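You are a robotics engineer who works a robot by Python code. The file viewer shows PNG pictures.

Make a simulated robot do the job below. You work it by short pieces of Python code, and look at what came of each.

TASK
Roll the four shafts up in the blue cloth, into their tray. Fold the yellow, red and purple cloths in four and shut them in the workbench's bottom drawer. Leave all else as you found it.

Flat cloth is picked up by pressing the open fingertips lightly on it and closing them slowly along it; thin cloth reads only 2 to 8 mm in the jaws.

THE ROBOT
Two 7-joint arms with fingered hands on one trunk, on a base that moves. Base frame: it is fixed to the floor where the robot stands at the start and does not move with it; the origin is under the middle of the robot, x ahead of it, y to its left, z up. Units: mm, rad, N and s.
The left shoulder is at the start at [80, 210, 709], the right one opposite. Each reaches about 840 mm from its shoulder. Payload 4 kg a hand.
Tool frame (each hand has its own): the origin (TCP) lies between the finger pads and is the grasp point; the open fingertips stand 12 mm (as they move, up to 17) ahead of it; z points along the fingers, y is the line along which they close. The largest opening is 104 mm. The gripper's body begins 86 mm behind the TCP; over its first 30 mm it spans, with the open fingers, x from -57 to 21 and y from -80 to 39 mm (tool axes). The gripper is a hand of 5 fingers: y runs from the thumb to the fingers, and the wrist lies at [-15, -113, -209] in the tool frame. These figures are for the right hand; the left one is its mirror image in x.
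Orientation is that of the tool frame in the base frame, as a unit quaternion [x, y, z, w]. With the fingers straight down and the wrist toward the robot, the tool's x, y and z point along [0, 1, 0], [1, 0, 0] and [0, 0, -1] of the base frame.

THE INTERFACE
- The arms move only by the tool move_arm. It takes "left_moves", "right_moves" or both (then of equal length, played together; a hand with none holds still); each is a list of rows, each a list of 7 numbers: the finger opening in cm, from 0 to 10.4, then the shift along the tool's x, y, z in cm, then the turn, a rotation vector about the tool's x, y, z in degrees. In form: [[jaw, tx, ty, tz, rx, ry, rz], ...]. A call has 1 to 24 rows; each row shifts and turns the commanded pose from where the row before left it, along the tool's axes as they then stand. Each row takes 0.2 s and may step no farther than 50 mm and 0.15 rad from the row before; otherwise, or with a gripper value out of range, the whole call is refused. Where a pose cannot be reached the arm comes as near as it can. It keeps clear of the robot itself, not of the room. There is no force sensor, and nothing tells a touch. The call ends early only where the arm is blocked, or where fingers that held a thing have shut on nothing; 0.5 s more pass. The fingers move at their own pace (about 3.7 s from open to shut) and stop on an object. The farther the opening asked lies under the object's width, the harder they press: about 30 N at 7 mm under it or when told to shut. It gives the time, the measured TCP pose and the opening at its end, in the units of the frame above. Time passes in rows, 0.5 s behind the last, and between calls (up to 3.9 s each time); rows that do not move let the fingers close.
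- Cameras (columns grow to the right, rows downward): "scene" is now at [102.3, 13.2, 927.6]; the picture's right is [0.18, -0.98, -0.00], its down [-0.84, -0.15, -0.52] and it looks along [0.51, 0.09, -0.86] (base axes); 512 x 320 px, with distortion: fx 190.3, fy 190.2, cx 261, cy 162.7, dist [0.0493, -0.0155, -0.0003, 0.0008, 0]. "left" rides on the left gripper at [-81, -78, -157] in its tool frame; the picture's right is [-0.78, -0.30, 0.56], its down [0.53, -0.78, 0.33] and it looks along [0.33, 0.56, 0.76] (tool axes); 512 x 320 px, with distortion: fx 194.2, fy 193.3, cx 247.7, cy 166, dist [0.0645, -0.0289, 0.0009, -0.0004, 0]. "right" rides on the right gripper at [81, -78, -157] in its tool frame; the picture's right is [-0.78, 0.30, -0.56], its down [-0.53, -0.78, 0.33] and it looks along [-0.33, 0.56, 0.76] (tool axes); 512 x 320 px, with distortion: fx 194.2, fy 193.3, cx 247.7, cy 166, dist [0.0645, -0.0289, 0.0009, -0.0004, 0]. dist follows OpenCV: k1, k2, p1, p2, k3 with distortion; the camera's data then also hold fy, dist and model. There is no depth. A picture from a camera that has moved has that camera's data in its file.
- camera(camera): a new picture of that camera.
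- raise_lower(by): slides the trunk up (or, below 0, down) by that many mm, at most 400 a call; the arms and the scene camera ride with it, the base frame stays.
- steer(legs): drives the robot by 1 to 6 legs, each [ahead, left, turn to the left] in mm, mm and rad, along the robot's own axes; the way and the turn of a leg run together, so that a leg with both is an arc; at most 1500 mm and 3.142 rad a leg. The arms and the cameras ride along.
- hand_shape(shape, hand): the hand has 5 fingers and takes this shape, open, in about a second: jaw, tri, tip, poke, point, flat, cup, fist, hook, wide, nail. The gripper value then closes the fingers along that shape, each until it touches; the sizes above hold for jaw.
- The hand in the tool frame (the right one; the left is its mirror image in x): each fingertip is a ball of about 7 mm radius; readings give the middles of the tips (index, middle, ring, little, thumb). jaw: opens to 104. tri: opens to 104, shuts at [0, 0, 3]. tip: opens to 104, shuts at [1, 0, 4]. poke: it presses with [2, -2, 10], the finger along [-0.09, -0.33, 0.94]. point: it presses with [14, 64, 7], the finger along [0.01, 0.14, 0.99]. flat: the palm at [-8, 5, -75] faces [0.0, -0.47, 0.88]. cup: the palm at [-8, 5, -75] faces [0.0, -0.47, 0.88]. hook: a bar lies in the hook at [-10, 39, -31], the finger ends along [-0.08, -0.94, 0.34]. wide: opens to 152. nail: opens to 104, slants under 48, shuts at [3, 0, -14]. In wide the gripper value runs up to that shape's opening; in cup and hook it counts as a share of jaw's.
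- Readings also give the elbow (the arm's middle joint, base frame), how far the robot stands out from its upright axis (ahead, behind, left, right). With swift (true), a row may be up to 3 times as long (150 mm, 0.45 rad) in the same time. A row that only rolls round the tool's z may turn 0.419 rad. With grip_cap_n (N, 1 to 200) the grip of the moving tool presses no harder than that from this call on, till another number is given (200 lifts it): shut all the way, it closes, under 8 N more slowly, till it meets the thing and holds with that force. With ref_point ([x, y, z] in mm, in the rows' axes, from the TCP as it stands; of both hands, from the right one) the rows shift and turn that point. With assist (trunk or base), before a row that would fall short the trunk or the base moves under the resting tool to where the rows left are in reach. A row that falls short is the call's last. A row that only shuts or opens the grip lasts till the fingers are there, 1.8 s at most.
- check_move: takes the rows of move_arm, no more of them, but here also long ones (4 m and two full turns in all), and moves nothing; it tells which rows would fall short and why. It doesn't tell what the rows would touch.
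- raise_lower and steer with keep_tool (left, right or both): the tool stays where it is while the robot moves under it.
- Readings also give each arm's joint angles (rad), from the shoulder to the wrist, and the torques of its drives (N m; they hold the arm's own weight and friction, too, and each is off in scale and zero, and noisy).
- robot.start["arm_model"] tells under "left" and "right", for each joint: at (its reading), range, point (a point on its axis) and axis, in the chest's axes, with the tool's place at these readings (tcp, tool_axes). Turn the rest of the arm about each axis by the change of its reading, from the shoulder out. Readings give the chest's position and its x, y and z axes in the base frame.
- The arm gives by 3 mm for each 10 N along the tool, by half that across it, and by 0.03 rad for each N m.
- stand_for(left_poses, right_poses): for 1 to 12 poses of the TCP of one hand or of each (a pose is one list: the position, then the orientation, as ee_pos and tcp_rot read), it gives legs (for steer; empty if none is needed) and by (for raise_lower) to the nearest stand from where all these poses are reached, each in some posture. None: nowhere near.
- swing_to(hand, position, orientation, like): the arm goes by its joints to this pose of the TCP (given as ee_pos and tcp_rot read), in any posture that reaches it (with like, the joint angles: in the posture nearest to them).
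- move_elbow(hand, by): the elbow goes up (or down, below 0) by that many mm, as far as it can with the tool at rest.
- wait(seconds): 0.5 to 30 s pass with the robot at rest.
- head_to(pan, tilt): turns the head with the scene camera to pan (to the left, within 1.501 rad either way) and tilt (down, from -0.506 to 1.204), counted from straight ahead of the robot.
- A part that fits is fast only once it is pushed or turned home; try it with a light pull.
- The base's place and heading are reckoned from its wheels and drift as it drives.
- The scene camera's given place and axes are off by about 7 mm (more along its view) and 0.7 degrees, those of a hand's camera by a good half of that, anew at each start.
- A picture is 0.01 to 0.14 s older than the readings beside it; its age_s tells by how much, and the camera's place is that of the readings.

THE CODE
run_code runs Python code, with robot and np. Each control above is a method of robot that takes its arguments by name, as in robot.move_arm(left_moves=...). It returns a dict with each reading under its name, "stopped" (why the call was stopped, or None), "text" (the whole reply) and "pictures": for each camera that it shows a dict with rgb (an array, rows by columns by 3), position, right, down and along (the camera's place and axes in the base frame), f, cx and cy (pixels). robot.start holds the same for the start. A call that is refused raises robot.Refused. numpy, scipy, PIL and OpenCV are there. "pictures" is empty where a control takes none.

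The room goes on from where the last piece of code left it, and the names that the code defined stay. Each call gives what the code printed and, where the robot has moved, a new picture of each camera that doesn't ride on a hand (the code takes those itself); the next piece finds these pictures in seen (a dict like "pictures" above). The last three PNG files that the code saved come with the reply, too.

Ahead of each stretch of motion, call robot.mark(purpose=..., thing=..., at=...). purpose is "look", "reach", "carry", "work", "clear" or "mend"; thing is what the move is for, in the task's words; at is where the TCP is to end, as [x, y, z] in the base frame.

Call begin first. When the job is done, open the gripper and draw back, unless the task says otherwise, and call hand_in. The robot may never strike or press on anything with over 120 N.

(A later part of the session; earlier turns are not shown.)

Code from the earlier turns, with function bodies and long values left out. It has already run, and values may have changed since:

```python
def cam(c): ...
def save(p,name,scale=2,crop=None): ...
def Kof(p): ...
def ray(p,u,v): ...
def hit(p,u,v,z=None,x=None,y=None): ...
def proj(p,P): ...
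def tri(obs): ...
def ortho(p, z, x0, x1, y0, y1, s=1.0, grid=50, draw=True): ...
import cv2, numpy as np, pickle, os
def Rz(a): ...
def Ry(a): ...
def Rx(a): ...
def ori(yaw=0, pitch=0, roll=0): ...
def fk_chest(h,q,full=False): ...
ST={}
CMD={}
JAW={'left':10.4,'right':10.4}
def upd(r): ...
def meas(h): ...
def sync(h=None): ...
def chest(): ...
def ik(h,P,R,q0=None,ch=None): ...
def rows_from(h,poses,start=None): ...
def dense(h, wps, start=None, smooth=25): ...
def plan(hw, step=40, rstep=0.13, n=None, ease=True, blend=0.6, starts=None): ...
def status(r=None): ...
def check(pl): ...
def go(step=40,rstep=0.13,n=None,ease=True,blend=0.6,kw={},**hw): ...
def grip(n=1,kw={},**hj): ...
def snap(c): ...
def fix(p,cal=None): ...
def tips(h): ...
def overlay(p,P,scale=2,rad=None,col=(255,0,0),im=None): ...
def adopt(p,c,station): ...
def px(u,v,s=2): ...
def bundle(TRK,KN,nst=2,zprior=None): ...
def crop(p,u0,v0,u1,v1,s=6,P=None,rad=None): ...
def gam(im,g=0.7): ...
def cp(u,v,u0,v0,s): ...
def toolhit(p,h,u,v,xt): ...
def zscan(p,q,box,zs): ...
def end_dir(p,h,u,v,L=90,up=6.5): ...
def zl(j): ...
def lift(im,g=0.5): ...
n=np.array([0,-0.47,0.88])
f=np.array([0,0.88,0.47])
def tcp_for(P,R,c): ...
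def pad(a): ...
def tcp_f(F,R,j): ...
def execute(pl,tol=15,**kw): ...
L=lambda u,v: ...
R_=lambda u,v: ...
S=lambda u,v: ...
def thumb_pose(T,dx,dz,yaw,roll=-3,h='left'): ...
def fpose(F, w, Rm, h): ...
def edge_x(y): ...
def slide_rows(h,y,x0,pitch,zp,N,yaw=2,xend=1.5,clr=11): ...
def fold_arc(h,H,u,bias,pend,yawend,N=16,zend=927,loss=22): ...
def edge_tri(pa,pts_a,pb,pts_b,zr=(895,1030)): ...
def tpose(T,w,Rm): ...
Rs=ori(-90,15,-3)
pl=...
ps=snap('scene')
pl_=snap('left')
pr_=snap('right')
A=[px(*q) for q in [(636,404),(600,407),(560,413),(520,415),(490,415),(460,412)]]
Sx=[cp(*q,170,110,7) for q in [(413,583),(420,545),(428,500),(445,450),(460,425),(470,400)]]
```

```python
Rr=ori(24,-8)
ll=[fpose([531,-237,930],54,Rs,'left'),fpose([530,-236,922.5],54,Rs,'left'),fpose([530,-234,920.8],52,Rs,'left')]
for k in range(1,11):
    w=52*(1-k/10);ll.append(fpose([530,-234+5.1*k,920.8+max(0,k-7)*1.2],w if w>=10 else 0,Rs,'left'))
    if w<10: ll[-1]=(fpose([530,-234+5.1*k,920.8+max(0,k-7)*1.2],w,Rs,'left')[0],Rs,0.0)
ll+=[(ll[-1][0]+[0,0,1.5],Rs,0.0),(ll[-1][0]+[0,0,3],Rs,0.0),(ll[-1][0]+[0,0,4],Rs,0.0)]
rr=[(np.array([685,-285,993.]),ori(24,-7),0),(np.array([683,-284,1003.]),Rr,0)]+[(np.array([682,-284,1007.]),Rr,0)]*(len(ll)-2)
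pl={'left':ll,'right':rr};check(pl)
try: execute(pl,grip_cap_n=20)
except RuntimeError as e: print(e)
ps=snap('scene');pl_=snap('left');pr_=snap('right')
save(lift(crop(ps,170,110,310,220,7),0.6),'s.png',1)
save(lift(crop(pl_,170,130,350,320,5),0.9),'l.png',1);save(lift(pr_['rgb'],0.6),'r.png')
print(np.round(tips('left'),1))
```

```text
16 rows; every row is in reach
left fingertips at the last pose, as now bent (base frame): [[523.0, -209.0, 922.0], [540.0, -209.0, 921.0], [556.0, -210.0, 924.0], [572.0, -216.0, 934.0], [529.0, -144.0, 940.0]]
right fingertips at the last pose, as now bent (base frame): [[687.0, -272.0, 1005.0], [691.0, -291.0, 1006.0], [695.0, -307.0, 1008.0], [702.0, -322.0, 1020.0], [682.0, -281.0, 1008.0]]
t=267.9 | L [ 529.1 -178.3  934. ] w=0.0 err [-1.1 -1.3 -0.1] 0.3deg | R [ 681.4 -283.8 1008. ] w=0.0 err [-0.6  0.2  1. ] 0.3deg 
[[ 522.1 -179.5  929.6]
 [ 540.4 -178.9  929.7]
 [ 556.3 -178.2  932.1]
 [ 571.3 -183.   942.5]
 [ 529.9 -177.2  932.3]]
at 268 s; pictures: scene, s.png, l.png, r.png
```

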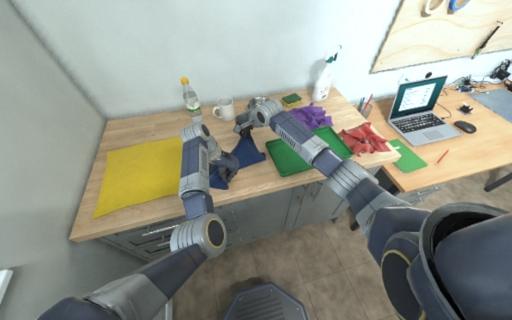

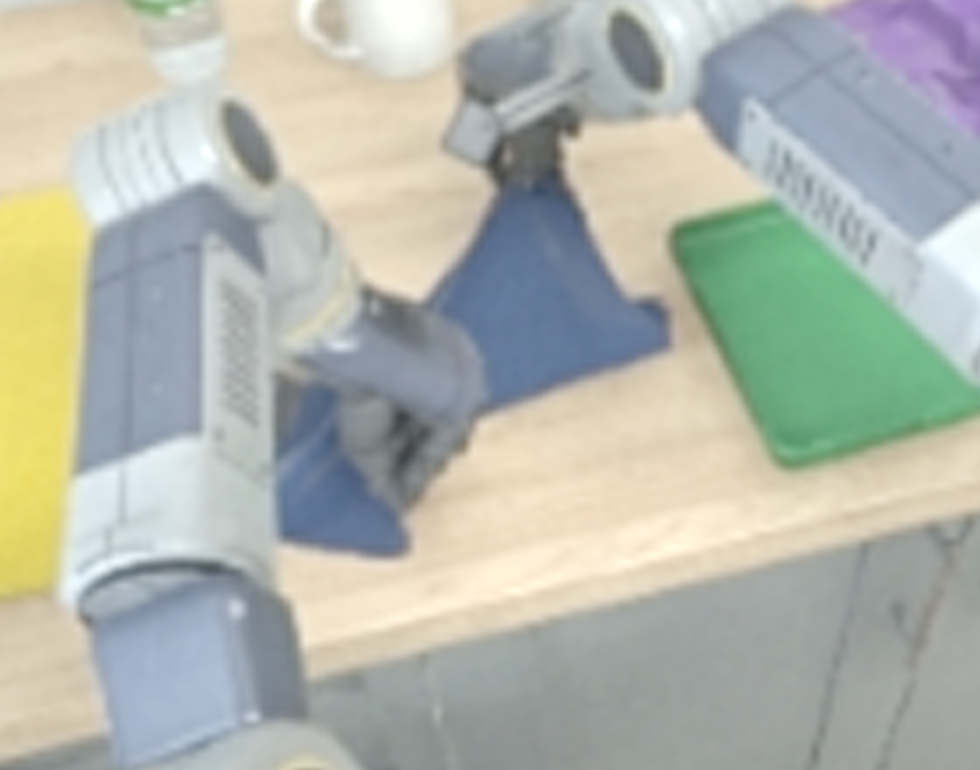

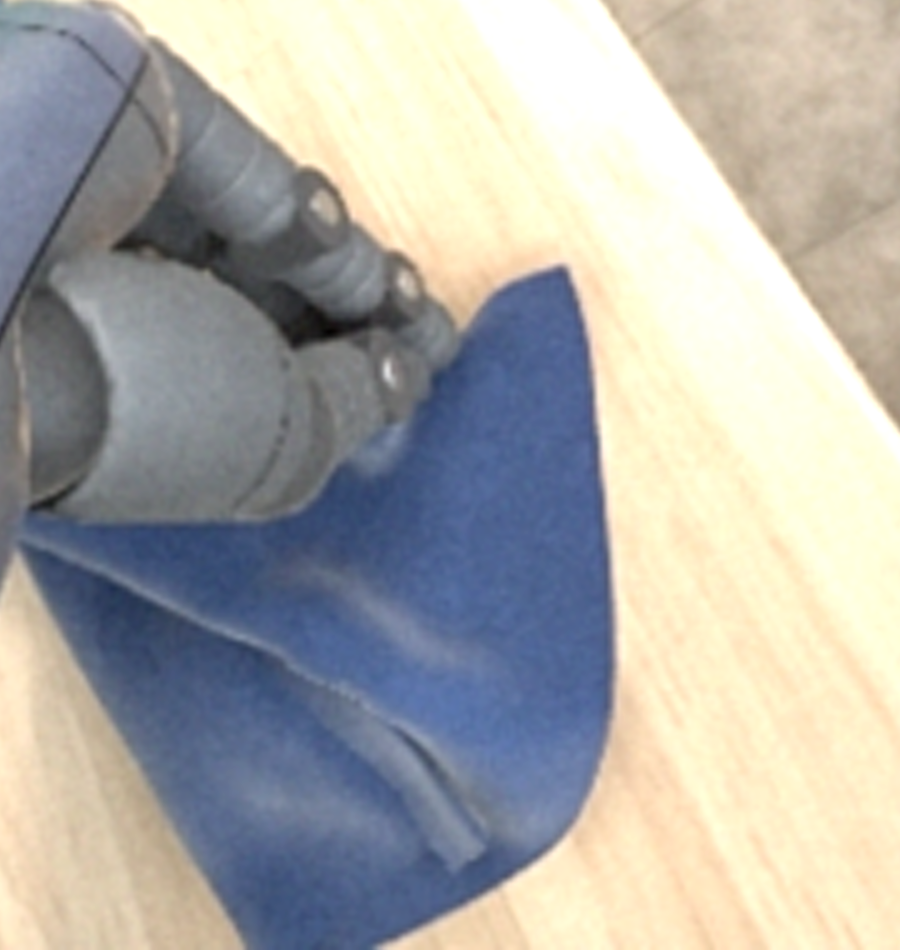

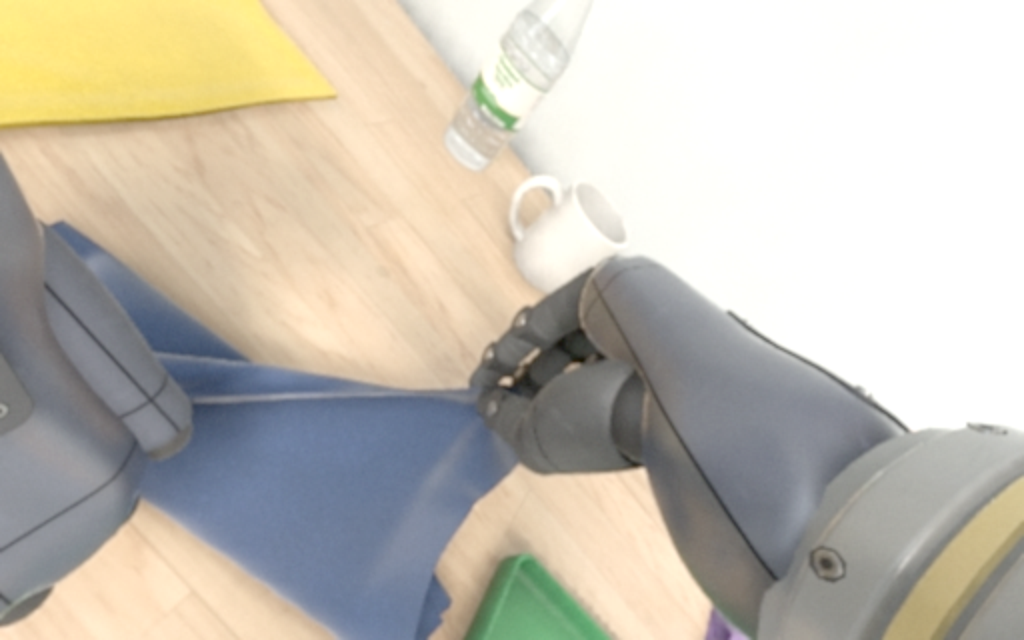

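```python
P=CMD['left'][0]
pl=plan({'left':[(P+[2,8,28],Rs,0)],'right':[([684,-284,992],Rr,0)]},n=3)
execute(pl)
ps=snap('scene');pl_=snap('left');pr_=snap('right')
save(lift(crop(ps,170,110,310,220,7),0.6),'s.png',1)
save(lift(crop(pl_,170,130,350,320,5),0.9),'l.png',1);save(lift(ortho(pl_,913,440,640,-300,-60,3.5),0.9),'r.png',1)
```

```text
t=269.0 | L [ 531.2 -170.6  962.1] w=0.0 err [-1.  -1.6 -0. ] 0.2deg | R [ 684.  -283.5  993.1] w=0.0 err [0.  0.5 1.1] 0.3deg
at 269 s; pictures: scene, s.png, l.png, r.png
```

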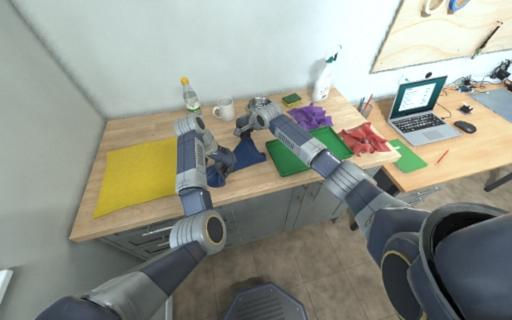

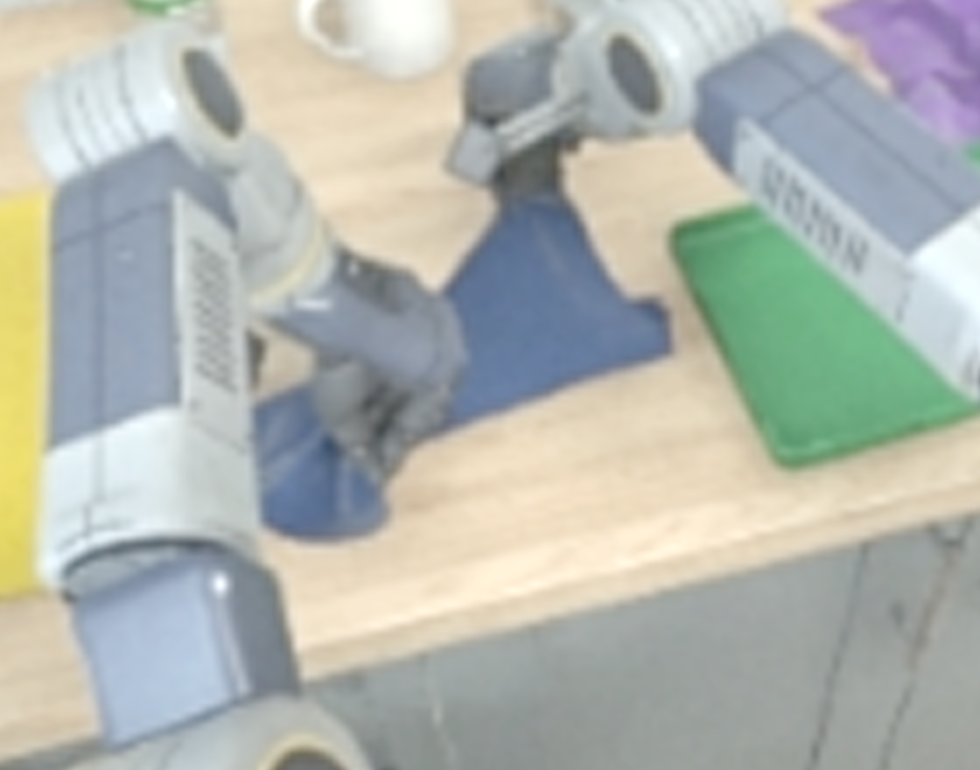

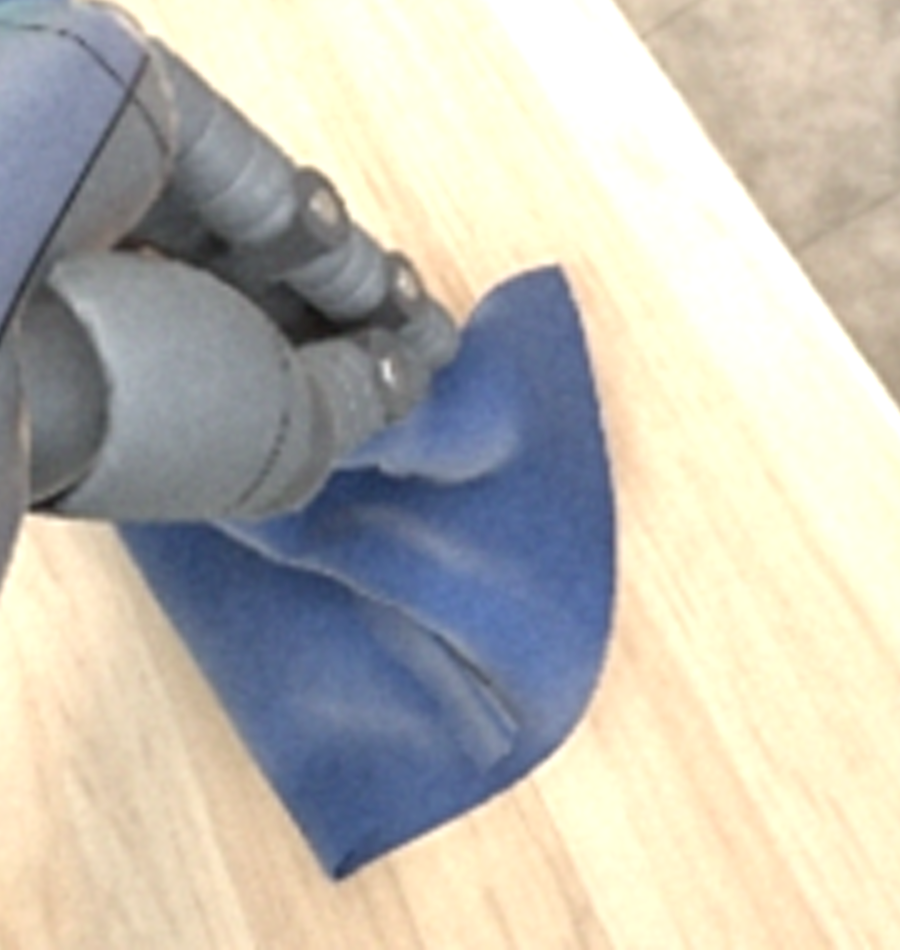

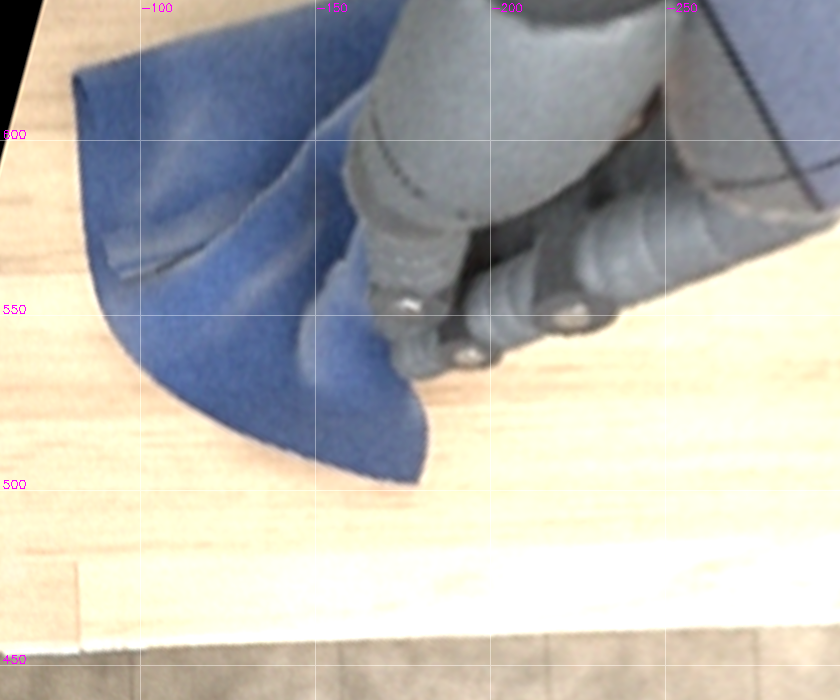

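```python
robot.mark(purpose='work',thing='blue cloth',at=[634,-106,934])
pl=plan({'left':[([548,-140,992],ori(-92,12,-3),0),([590,-120,985],ori(-96,10,-3),0),([620,-110,960],ori(-100,8,-3),0),([632,-106,936],ori(-100,8,-3),0)],
         'right':[([684,-284,992],Rr,0),([688,-285,980],ori(22,-5),0),([697,-286,955],ori(20,-2),0),([702,-286,928],ori(18,0),0)]},step=[20,22,18,12])
check(pl)
execute(pl)
ps=snap('scene');pl_=snap('left');pr_=snap('right')
save(lift(crop(ps,170,110,310,220,7),0.6),'s.png',1)
save(lift(pl_['rgb'],0.9),'l.png');save(lift(pr_['rgb'],0.6),'r.png')
```

```text
10 rows; left hand would fall short: row 7, 8, 9 (row 7: joint 4 at its end (1 is at the shoulder); short by 7.0 mm and 0.017 rad; no clear posture reaches the last pose from here; it does with the base 100.0 mm ahead and 0.0 to the left; it does with the tool turned by [0.297, -0.419, -0.07] rad about the base axes; with assist the robot looks for a place from which the rows are in reach)
left fingertips at the last pose, as now bent (base frame): [[624.0, -108.0, 932.0], [642.0, -110.0, 932.0], [658.0, -111.0, 934.0], [673.0, -118.0, 946.0], [632.0, -107.0, 934.0]]
right fingertips at the last pose, as now bent (base frame): [[708.0, -275.0, 925.0], [710.0, -295.0, 925.0], [712.0, -311.0, 929.0], [
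t=271.6 | L [ 613.2 -113.4  965.4] w=0.0 err [-18.8  -7.4  29.4] 1.3deg | R [ 696.6 -284.7  956.9] w=0.0 err [-5.4  1.3 28.9] 3.0deg 
ODD {'left hand out of reach, approached as far as the arm can': 'row 7 (row 7: joint 4 at its end (1 is at the shoulder); short by 7.0 mm and 0.017 rad)'} t: 271.6
left_ee_pos: [613.2, -113.4, 965.4]
left_tcp_rot: [0.994, -0.075, -0.02, -0.077]
left_gripper_width: 0.0
left_shape: jaw
left_fingertips: [[-6.9, 3.1, 4.8], [10.6, 2.3, 4.5], [27.3, 0.4, 0.4], [41.6, 2.3, -11.6], [1.4, 0.2, 2.2]]
left_joint angles: [-0.103, 1.312, 0.602, 0.065, -0.101, -1.471, -1.719]
left_joint torques: [-0.48, 21.05, 0.77, 6.65, 0.6, -0.29, 0.11]
left_elbow: [349.0, -30.0, 1236.0]
left hand out of reach, approached as far as the arm can: row 7 (row 7: joint 4 at its end (1 is at the shoulder); short by 7.0 mm and 0.017 rad)
right_ee_pos: [696.6, -284.7, 956.9]
right_tcp_rot: [0.574, 0.818, 0.017, 0.012]
right_gripper_width: 0.0
right_shape: jaw
right_fingertips: [
Traceback (most recent call last):
  File "code110", line 5, in <module>
    execute(pl)
    ~~~~~~~^^^^
  File "code80", line 14, in execute
    raise RuntimeError('stopped')
RuntimeError: stopped
at 272 s; pictures: scene
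```

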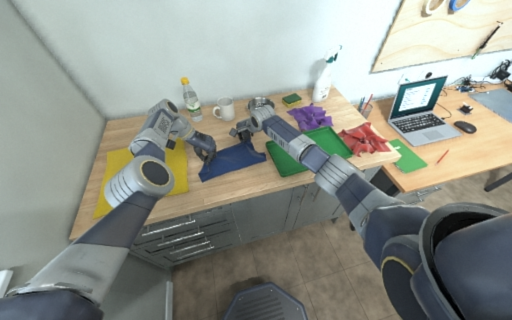

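```python
_check=check
def must(pl):
    r=_check(pl)
    if not r['text'].startswith('every row is in reach'): raise RuntimeError('not in reach')
    return pl
r=upd(robot.steer(legs=[[90,0,0]],keep_tool='both'));sync();status(r);print(ST['robot x, y, heading'])
pl=plan({'left':[([623,-110,953],ori(-100,8,-3),0),([632,-106,936],ori(-100,8,-3),0)],
         'right':[([699,-286,943],ori(19,-1),0),([702,-286,928],ori(18,0),0)]},step=[14,12])
execute(must(pl))
ps=snap('scene');pl_=snap('left');pr_=snap('right')
save(lift(ortho(ps,915,480,760,-400,0,2.4),0.6),'s.png',1)
save(lift(pl_['rgb'],0.9),'l.png');save(lift(pr_['rgb'],0.6),'r.png')
```

```text
t=273.9 | L [ 609.7 -113.6  966.1] w=0.0 err [0. 0. 0.] 0.0deg | R [ 694.9 -286.3  957.1] w=0.0 err [0. 0. 0.] 0.0deg 
[80.7, -199.2, 0.001]
4 rows; every row is in reach
left fingertips at the last pose, as now bent (base frame): [[624.0, -107.0, 932.0], [642.0, -109.0, 932.0], [658.0, -111.0, 934.0], [673.0, -116.0, 946.0], [632.0, -106.0, 934.0]]
right fingertips at the last pose, as now bent (base frame): [[707.0, -275.0, 925.0], [710.0, -296.0, 925.0], [712.0, -311.0, 929.0], [718.0, -325.0, 941.0], [702.0, -285.0, 929.0]]
t=275.2 | L [ 631.  -106.1  935.8] w=0.0 err [-1.  -0.1 -0.2] 0.4deg | R [ 701.3 -285.3  928.8] w=0.0 err [-0.7  0.7  0.8] 0.3deg
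at 275 s; pictures: scene, s.png, l.png, r.png
```

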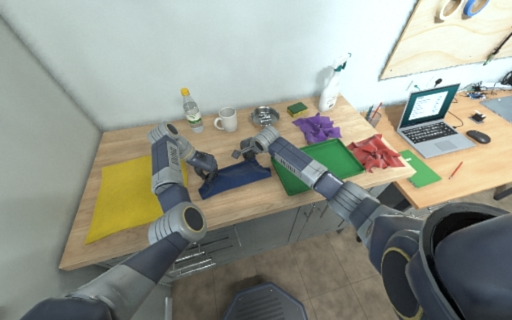

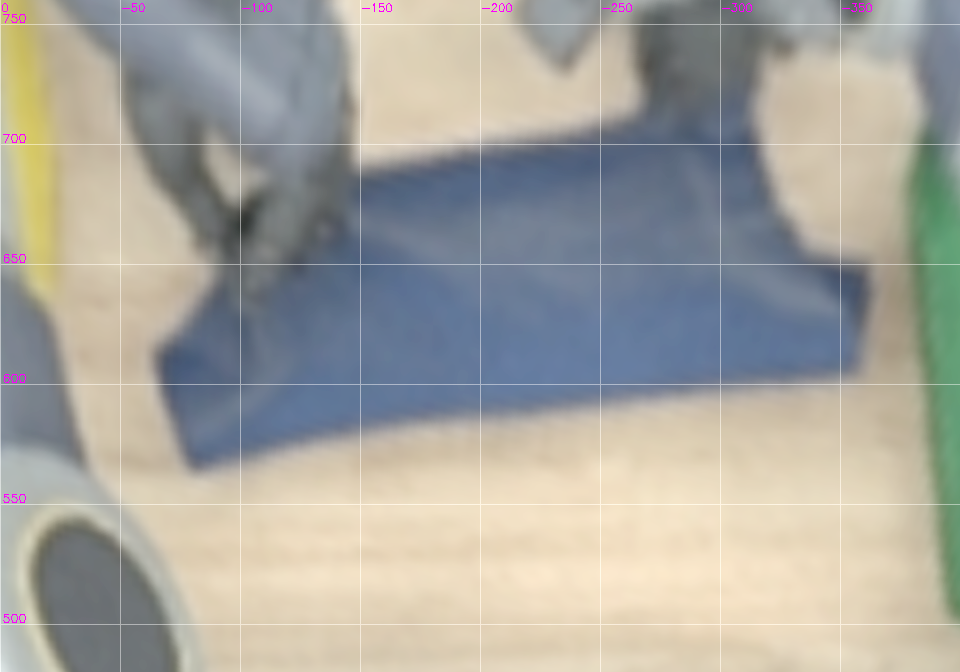

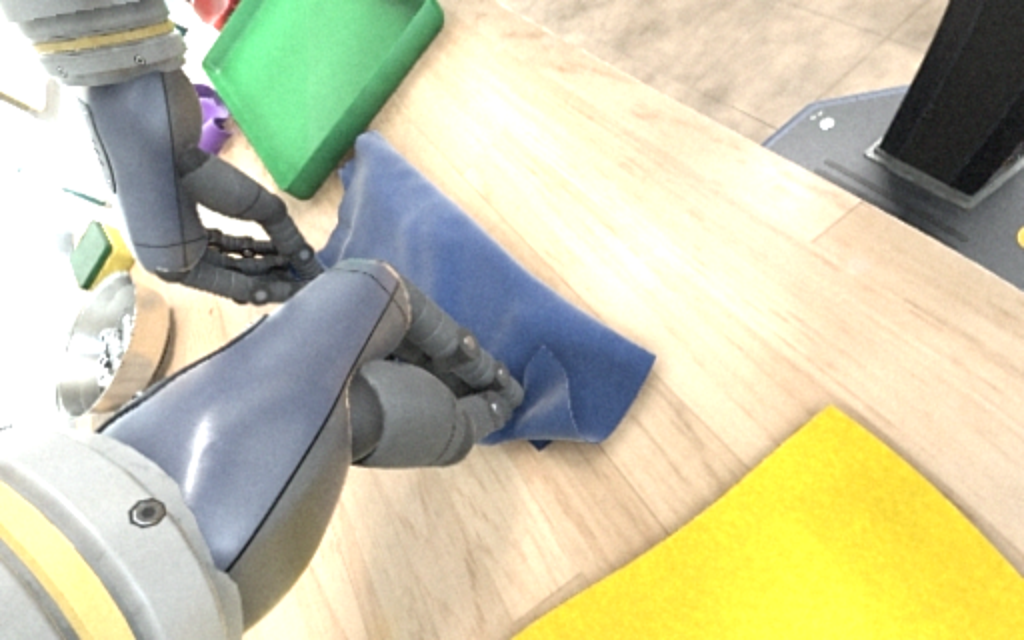

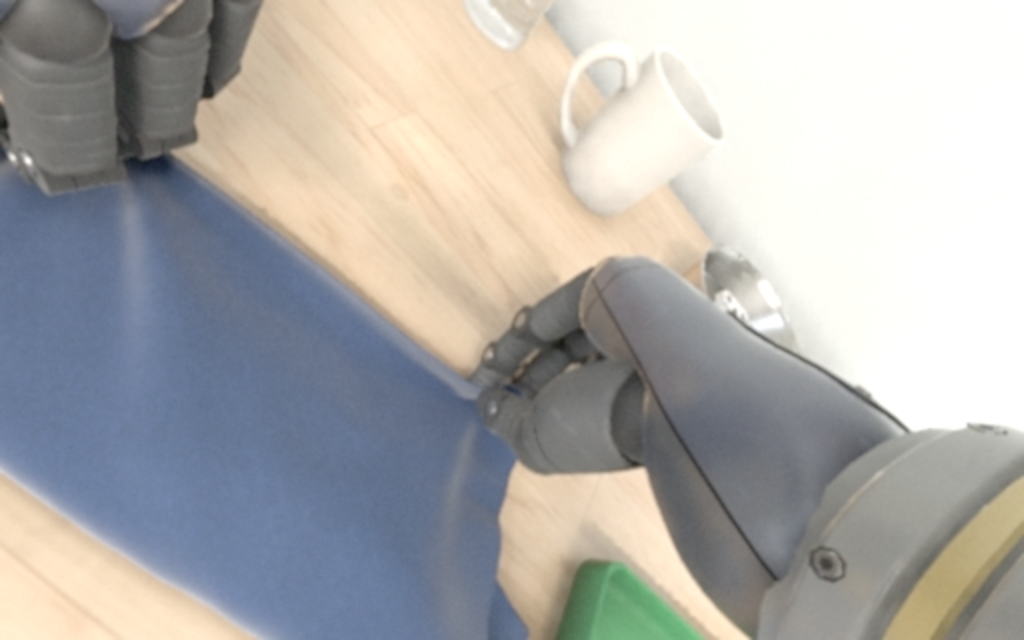

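```python
robot.mark(purpose='clear',thing='blue cloth',at=[598,-110,965])
Rr=ori(18,0);ur=Rr[:,1]
Pl=CMD['left'][0];Pr=CMD['right'][0]
ll=[(Pl+[3,3,-1],ori(-106,8,-3),0.0),(Pl+[6,7,-2],ori(-112,8,-3),1.3),(Pl+[10,14,-2],ori(-116,8,-3),1.8),(Pl+[14,26,-1],ori(-118,8,-3),2.4),(Pl+[16,38,4],ori(-116,8,-3),3.0)]
rr=[(Pr+[0,0,-2],Rr,0.0),(Pr+ur*6+[0,0,-3],Rr,1.3),(Pr+ur*14+[0,0,-3],Rr,1.8),(Pr+ur*24+[0,0,-3],Rr,2.4),(Pr+ur*32+[0,0,2],Rr,3.0)]
p2=plan({'left':[([640,-70,975],ori(-95,5,0),4.5),([598,-108,975],ori(0,0,-3),9.0)],
         'right':[([720,-282,965],Rr,4.5),([632,-333,975],ori(14,0,-6),9.0)]},step=[20,25],rstep=0.145,starts={'left':ll[-1],'right':rr[-1]})
pl={'left':ll+p2['left'],'right':rr+p2['right']}
execute(must(pl))
ps=snap('scene');pl_=snap('left');pr_=snap('right')
save(lift(ortho(ps,918,500,760,-420,-20,2.4),0.6),'s.png',1)
save(lift(ortho(pl_,918,500,760,-420,-20,2.4),0.7),'l.png',1);save(lift(ortho(pr_,918,500,760,-420,-20,2.4),0.6),'r.png',1)
```

```text
21 rows; every row is in reach
left fingertips at the last pose, as now bent (base frame): [[601.0, -115.0, 972.0], [600.0, -97.0, 971.0], [600.0, -80.0, 973.0], [600.0, -65.0, 985.0], [598.0, -107.0, 973.0]]
right fingertips at the last pose, as now bent (base frame): [[638.0, -323.0, 971.0], [639.0, -343.0, 973.0], [639.0, -358.0, 978.0], [645.0, -371.0, 992.0], [632.0, -331.0, 976.0]]
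t=279.9 | L [ 597.8 -108.2  975.4] w=91.4 err [-0.2 -0.2  0.4] 0.2deg | R [ 631.  -332.8  975.5] w=89.3 err [-1.   0.2  0.5] 0.3deg
at 280 s; pictures: scene, s.png, l.png, r.png
```

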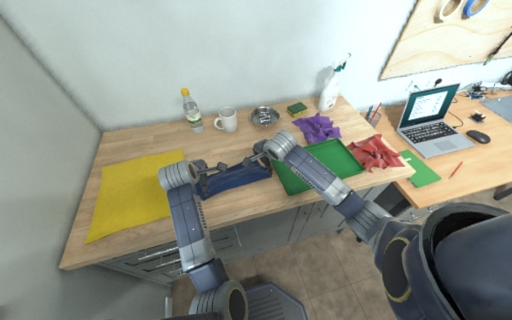

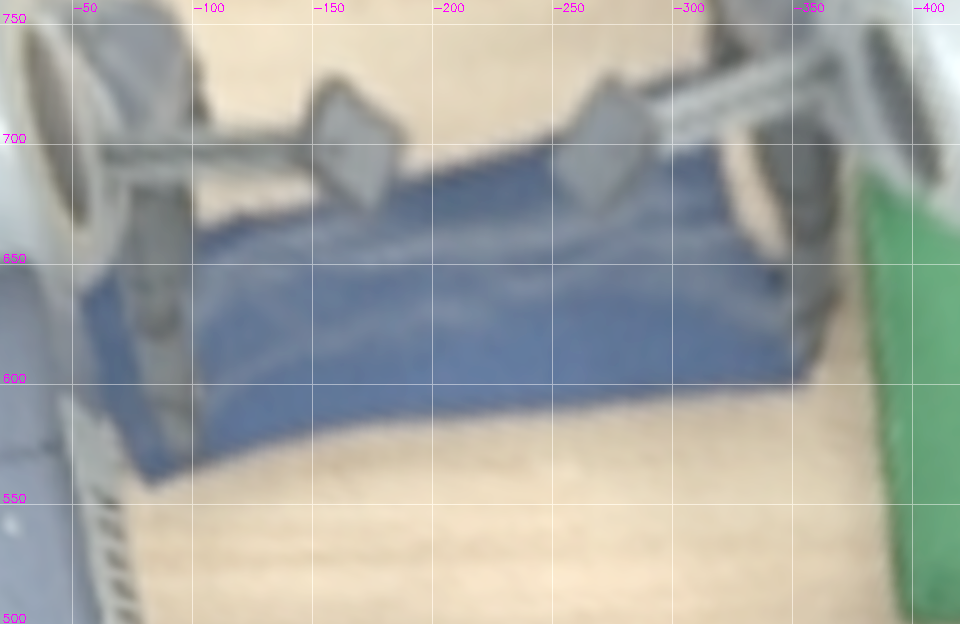

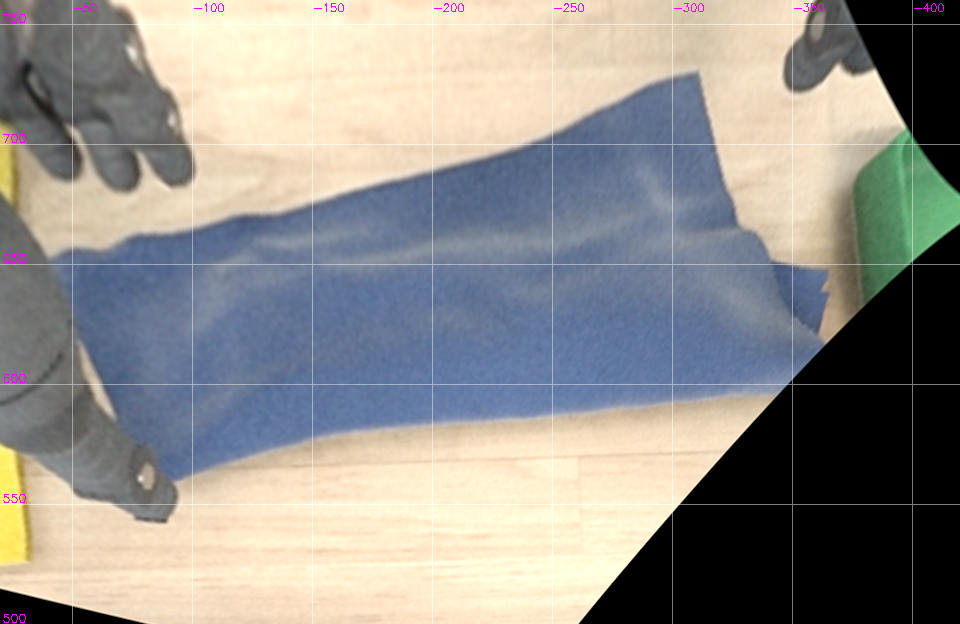

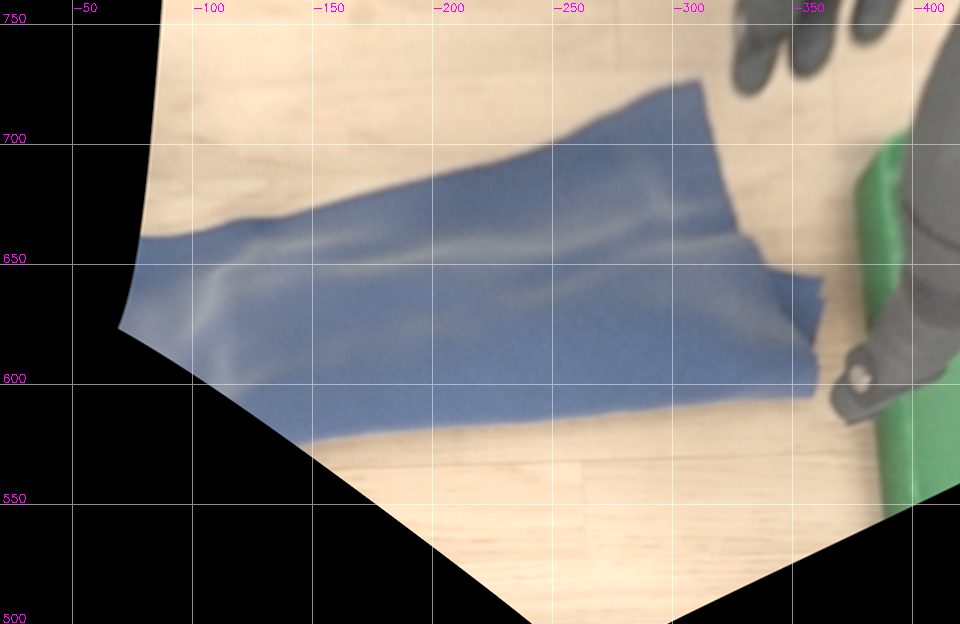

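```python
print(n,f)
robot.mark(purpose='reach',thing='roll of blue cloth',at=[620,-228,930])
upd(robot.hand_shape(shape='flat',hand='right'));JAW['right']=10.4
Rf=ori(6,-27,0);uf=Rz(6)@np.array([1,0,0.])
cen=np.array([620,-228,0.])
Ps=tcp_for(cen+[0,0,926.5],Rf,pad(55))
pl=plan({'left':[([560,-30,990],ori(-25,-12,0),9.0),([545,-10,990],ori(-35,-15,0),9.0)],
         'right':[(Ps+[5,-25,50],ori(8,-22,0),10.4),(Ps+[0,0,22],Rf,10.4)]},step=[30,18])
execute(must(pl))
print(np.round(tips('right'),1),Ps)
ps=snap('scene');pl_=snap('left');pr_=snap('right')
save(lift(pl_['rgb'],0.7),'l.png');save(lift(pr_['rgb'],0.6),'r.png')
```

```text
[ 0.   -0.47  0.88] [0.   0.88 0.47]
7 rows; every row is in reach
left fingertips at the last pose, as now bent (base frame): [[583.0, -44.0, 1000.0], [592.0, -30.0, 1000.0], [602.0, -16.0, 1004.0], [607.0, -1.0, 1019.0], [503.0, 19.0, 974.0]]
right fingertips at the last pose, as now bent (base frame): [[665.0, -203.0, 946.0], [679.0, -224.0, 945.0], [670.0, -247.0, 941.0], [648.0, -270.0, 941.0], [615.0, -172.0, 946.0]]
t=283.4 | L [544.3  -9.2 990.5] w=91.4 err [-0.7  0.8  0.5] 0.2deg | R [ 593.7 -222.7  881.3] w=0.0 err [-0.3 -0.   0.5] 0.3deg 
[[ 666.7 -204.8  947.6]
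 [ 679.8 -223.7  945.8]
 [ 673.7 -246.8  947.8]
 [ 650.5 -271.5  944.1]
 [ 617.9 -180.   947.8]] [ 594.042 -222.684  858.783]
at 283 s; pictures: scene, l.png, r.png
```

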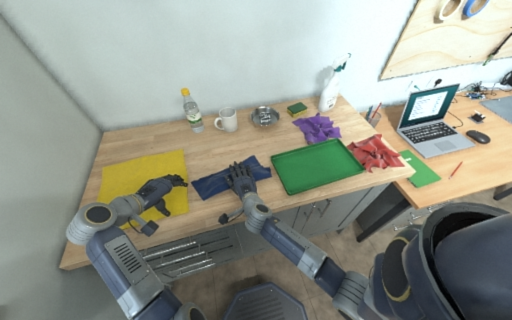

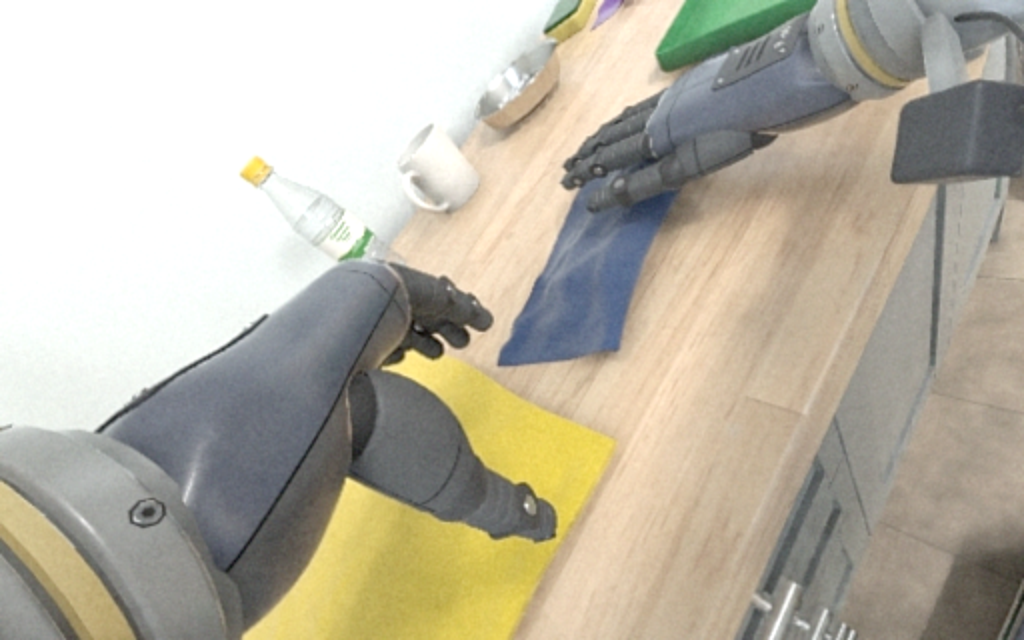

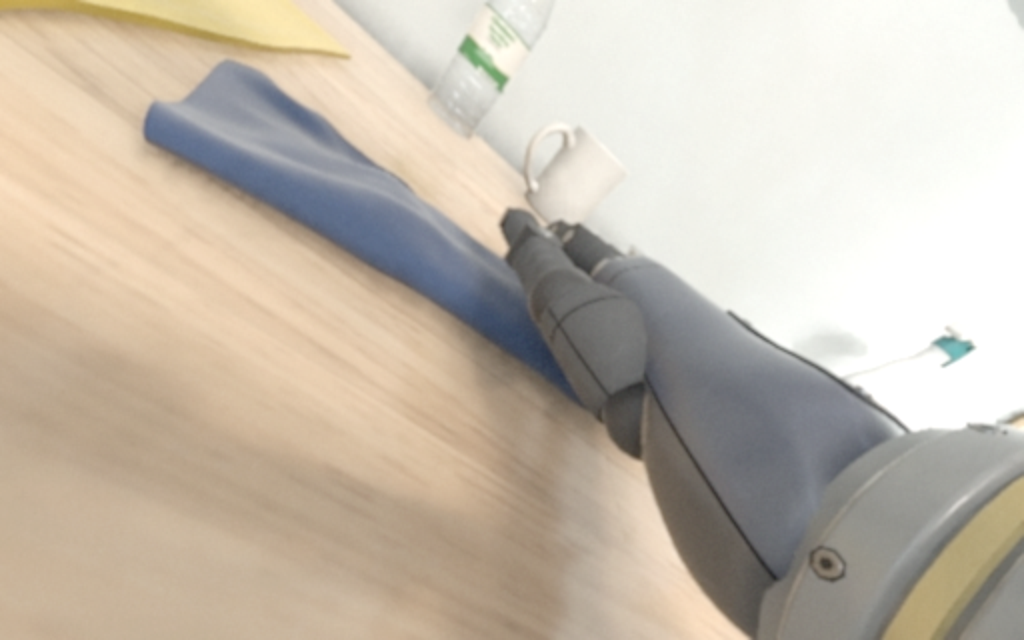

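```python
Rf=ori(6,-30,0)
Ps=tcp_for(cen+[0,0,926.0],Rf,pad(55))
robot.mark(purpose='work',thing='roll of blue cloth',at=[float(x) for x in np.round(Ps-135*uf)])
rr=[(Ps+[0,0,11],ori(6,-28.5,0),10.4),(Ps+[0,0,4],Rf,10.4),(Ps-2*uf,Rf,10.4)]+[(Ps-d*uf,Rf,10.4) for d in (9,18,27,36,45)]
execute(must({'right':rr}))
print(np.round(tips('right'),1))
ps=snap('scene');pl_=snap('left');pr_=snap('right')
save(lift(ortho(ps,918,480,740,-420,-20,2.4),0.6),'s.png',1)
save(lift(pl_['rgb'],0.7),'l.png');save(lift(pr_['rgb'],0.6),'r.png')
```

```text
8 rows; every row is in reach
right fingertips at the last pose, as now bent (base frame): [[622.0, -208.0, 928.0], [635.0, -228.0, 927.0], [628.0, -252.0, 927.0], [605.0, -277.0, 923.0], [573.0, -184.0, 926.0]]
t=285.5 | L [543.7  -8.9 990.7] w=91.4 err [-1.3  1.1  0.7] 0.2deg | R [ 552.6 -225.5  861.1] w=0.0 err [-0.2  1.5  4. ] 0.8deg 
[[ 621.3 -208.7  932.2]
 [ 634.4 -227.6  930.9]
 [ 628.3 -250.7  932.1]
 [ 604.6 -275.6  933.6]
 [ 573.3 -184.2  930.2]]
at 286 s; pictures: scene, s.png, l.png, r.png
```

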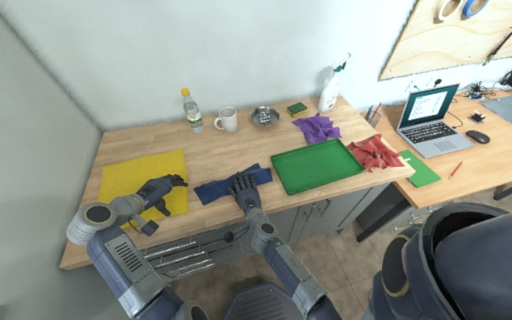

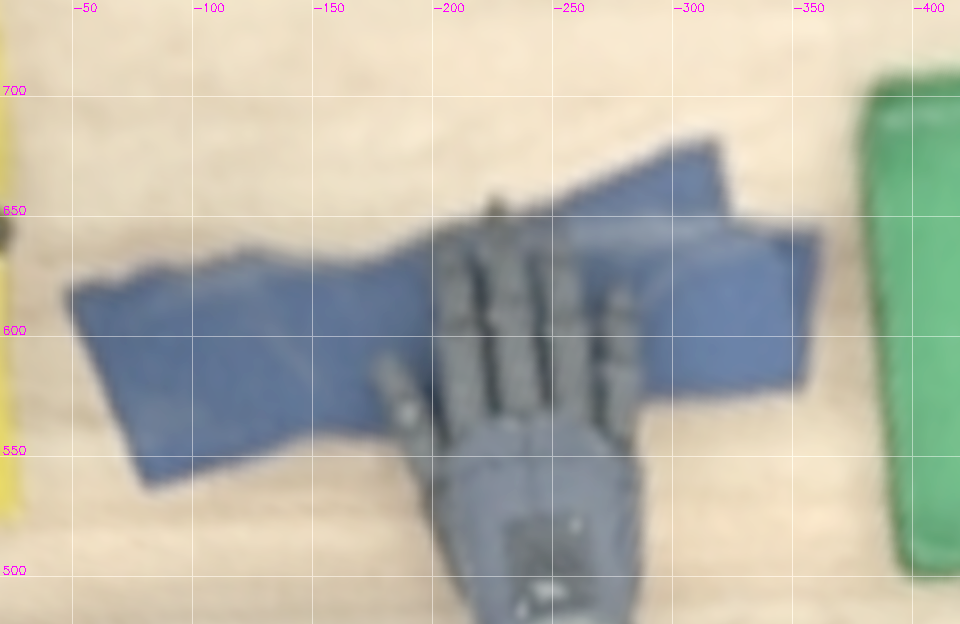

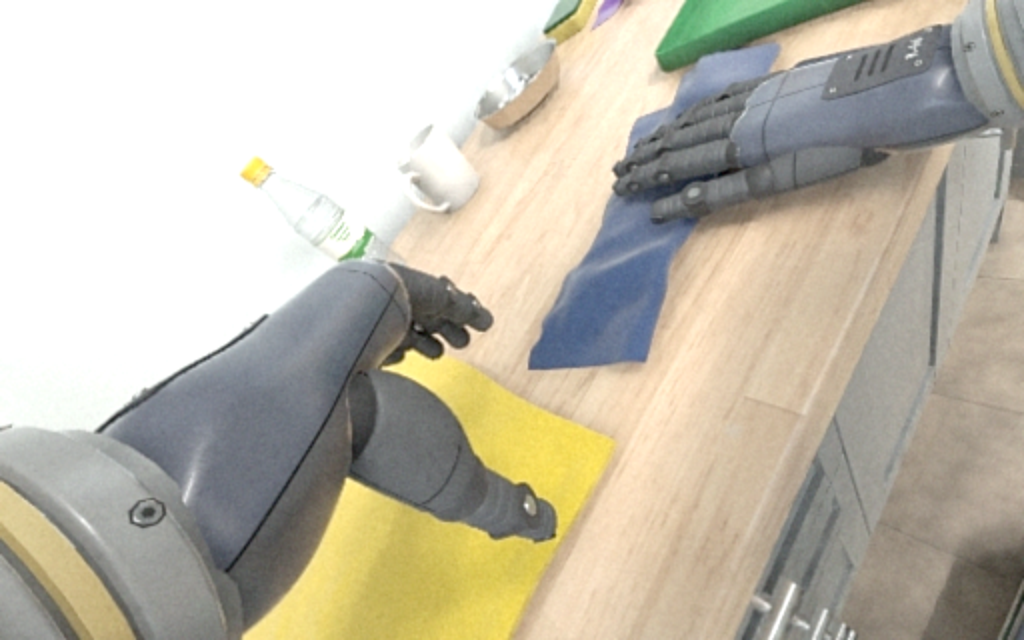

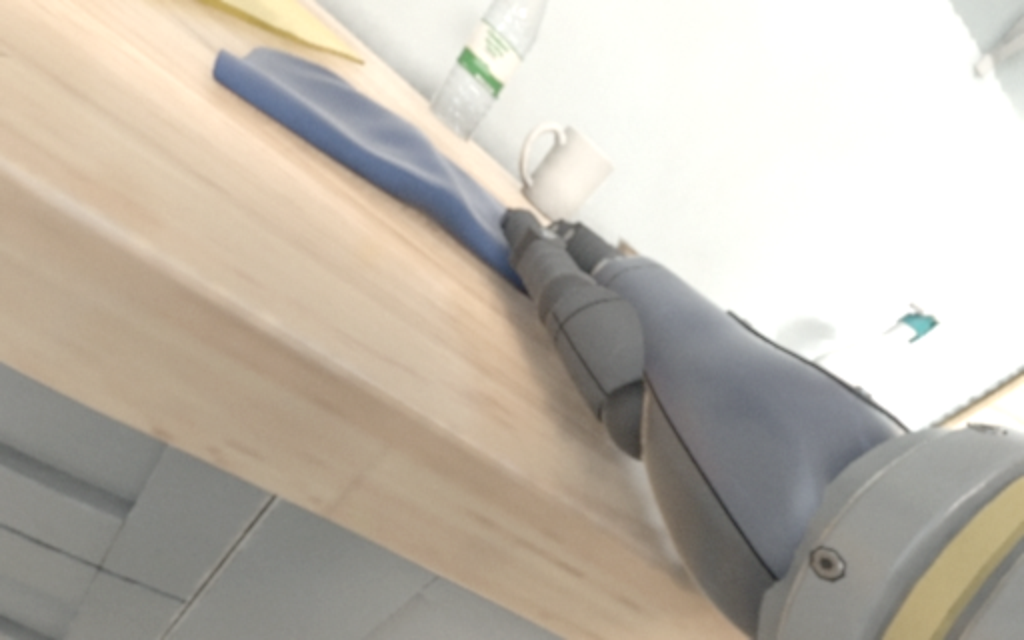

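```python
rr=[(Ps-d*uf+[0,0,0.5],Rf,10.4) for d in (52,62,72,82,92,102,111,118)]
rr+=[(Ps-120*uf+[0,0,dz],Rf,10.4) for dz in (8,22,38)]
execute(must({'right':rr}))
ps=snap('scene');pl_=snap('left');pr_=snap('right')
save(lift(ortho(ps,918,440,700,-420,-20,2.4),0.6),'s.png',1)
save(lift(crop(pl_,240,10,460,220,4.5),0.8),'l.png',1);save(lift(pr_['rgb'],0.6),'r.png')
```

```text
11 rows; every row is in reach
right fingertips at the last pose, as now bent (base frame): [[547.0, -215.0, 965.0], [560.0, -237.0, 965.0], [553.0, -260.0, 965.0], [530.0, -284.0, 965.0], [499.0, -192.0, 964.0]]
t=288.8 | L [544.1  -9.4 990.5] w=91.4 err [-0.9  0.6  0.5] 0.2deg | R [ 477.2 -235.   895.6] w=96.1 err [-1.1 -0.1  0.5] 0.1deg
at 289 s; pictures: scene, s.png, l.png, r.png
```

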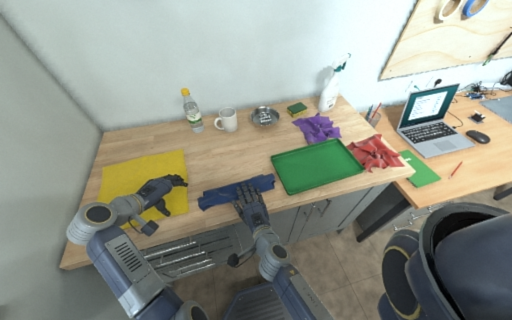

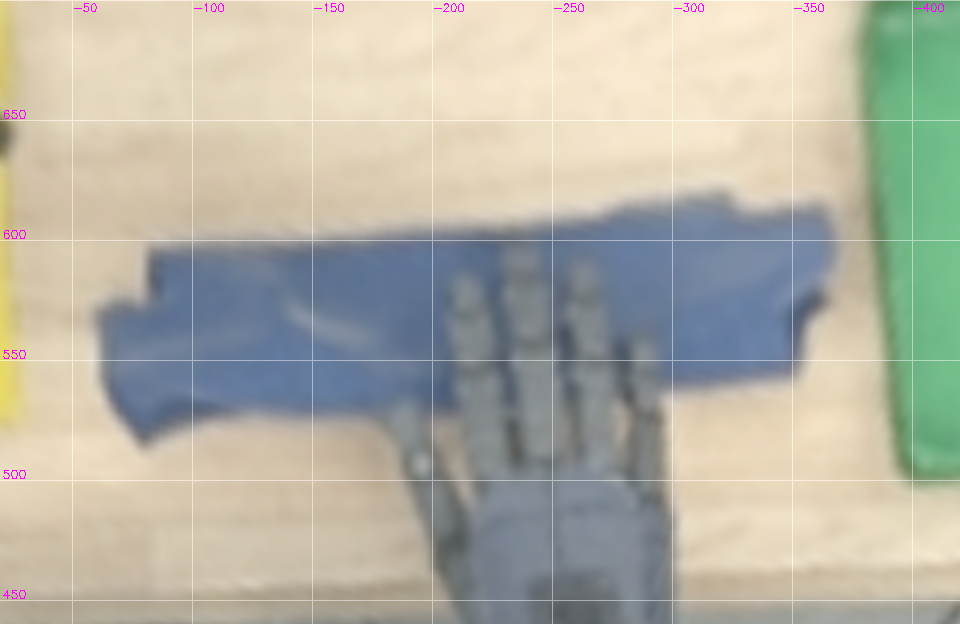

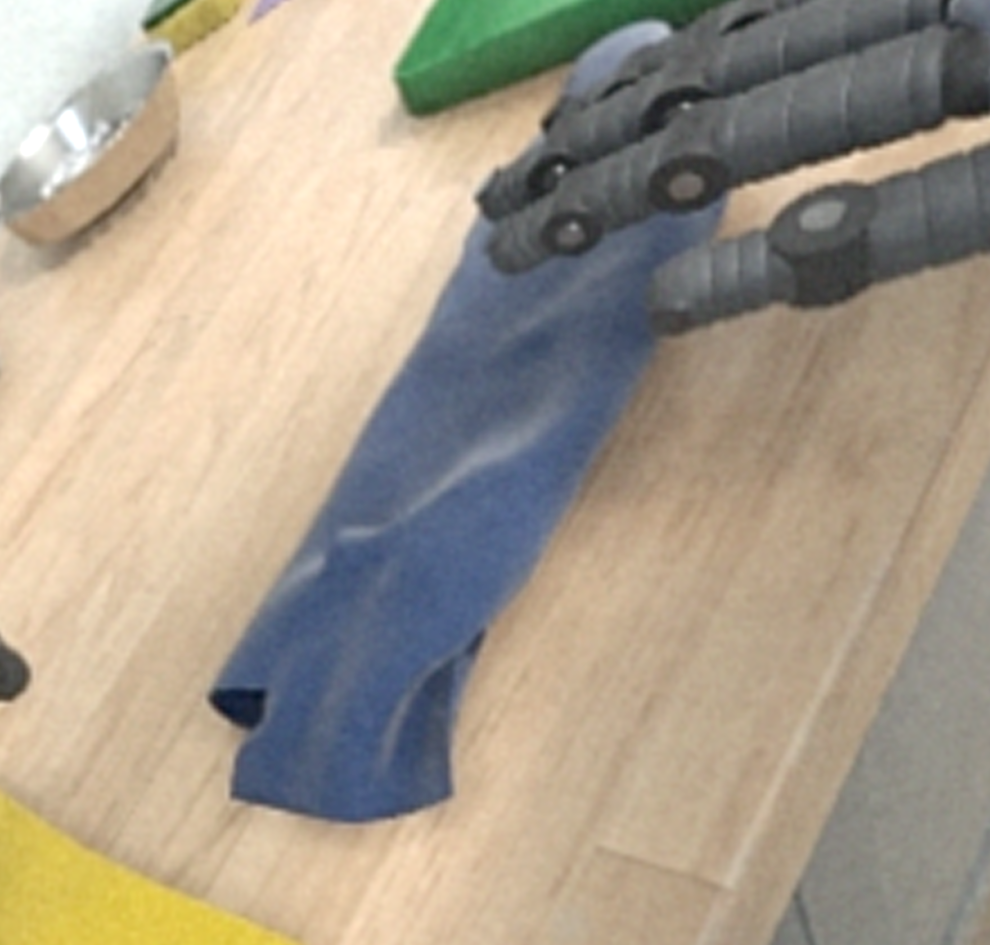

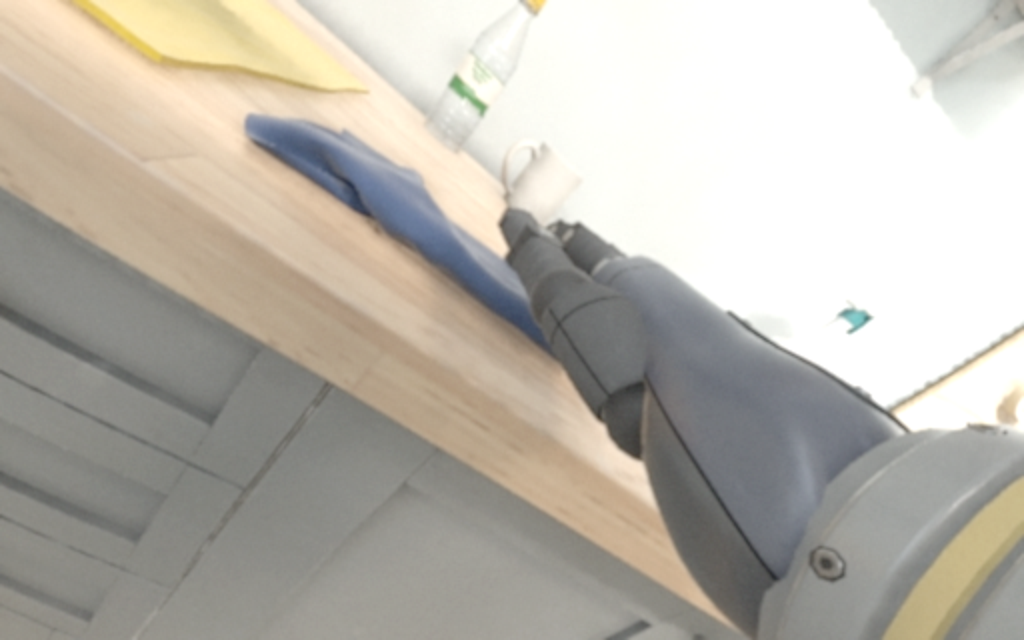

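```python
robot.mark(purpose='reach',thing='roll of blue cloth',at=[575,-340,924])
RL=ori(0,0,-3);RR=ori(14,0,-5)
pl=plan({'left':[([552,-40,985],ori(-20,-8,0),9.2),([559,-111,972],RL,9.4)],
         'right':[([520,-290,945],ori(10,-15,-2),10.4),([574,-340,975],RR,10.4)]},step=[35,30])
execute(must(pl))
upd(robot.hand_shape(shape='jaw',hand='right'));JAW['right']=10.4
ps=snap('scene');pl_=snap('left');pr_=snap('right')
save(lift(ortho(pl_,920,470,680,-420,-20,2.4),0.7),'l.png',1);save(lift(ortho(pr_,920,470,680,-420,-20,2.4),0.6),'r.png',1)
save(lift(pr_['rgb'],0.6),'s.png')
```

```text
7 rows; every row is in reach
left fingertips at the last pose, as now bent (base frame): [[610.0, -117.0, 969.0], [609.0, -100.0, 968.0], [610.0, -83.0, 971.0], [610.0, -67.0, 986.0], [505.0, -111.0, 969.0]]
right fingertips at the last pose, as now bent (base frame): [[663.0, -303.0, 998.0], [678.0, -322.0, 995.0], [675.0, -346.0, 1002.0], [655.0, -372.0, 1012.0], [616.0, -283.0, 1019.0]]
t=291.3 | L [ 557.8 -111.2  972.2] w=95.0 err [-1.2 -0.2  0.2] 0.3deg | R [ 573.3 -340.3  975.5] w=96.1 err [-0.7 -0.3  0.5] 0.3deg
at 293 s; pictures: scene, l.png, r.png, s.png
```

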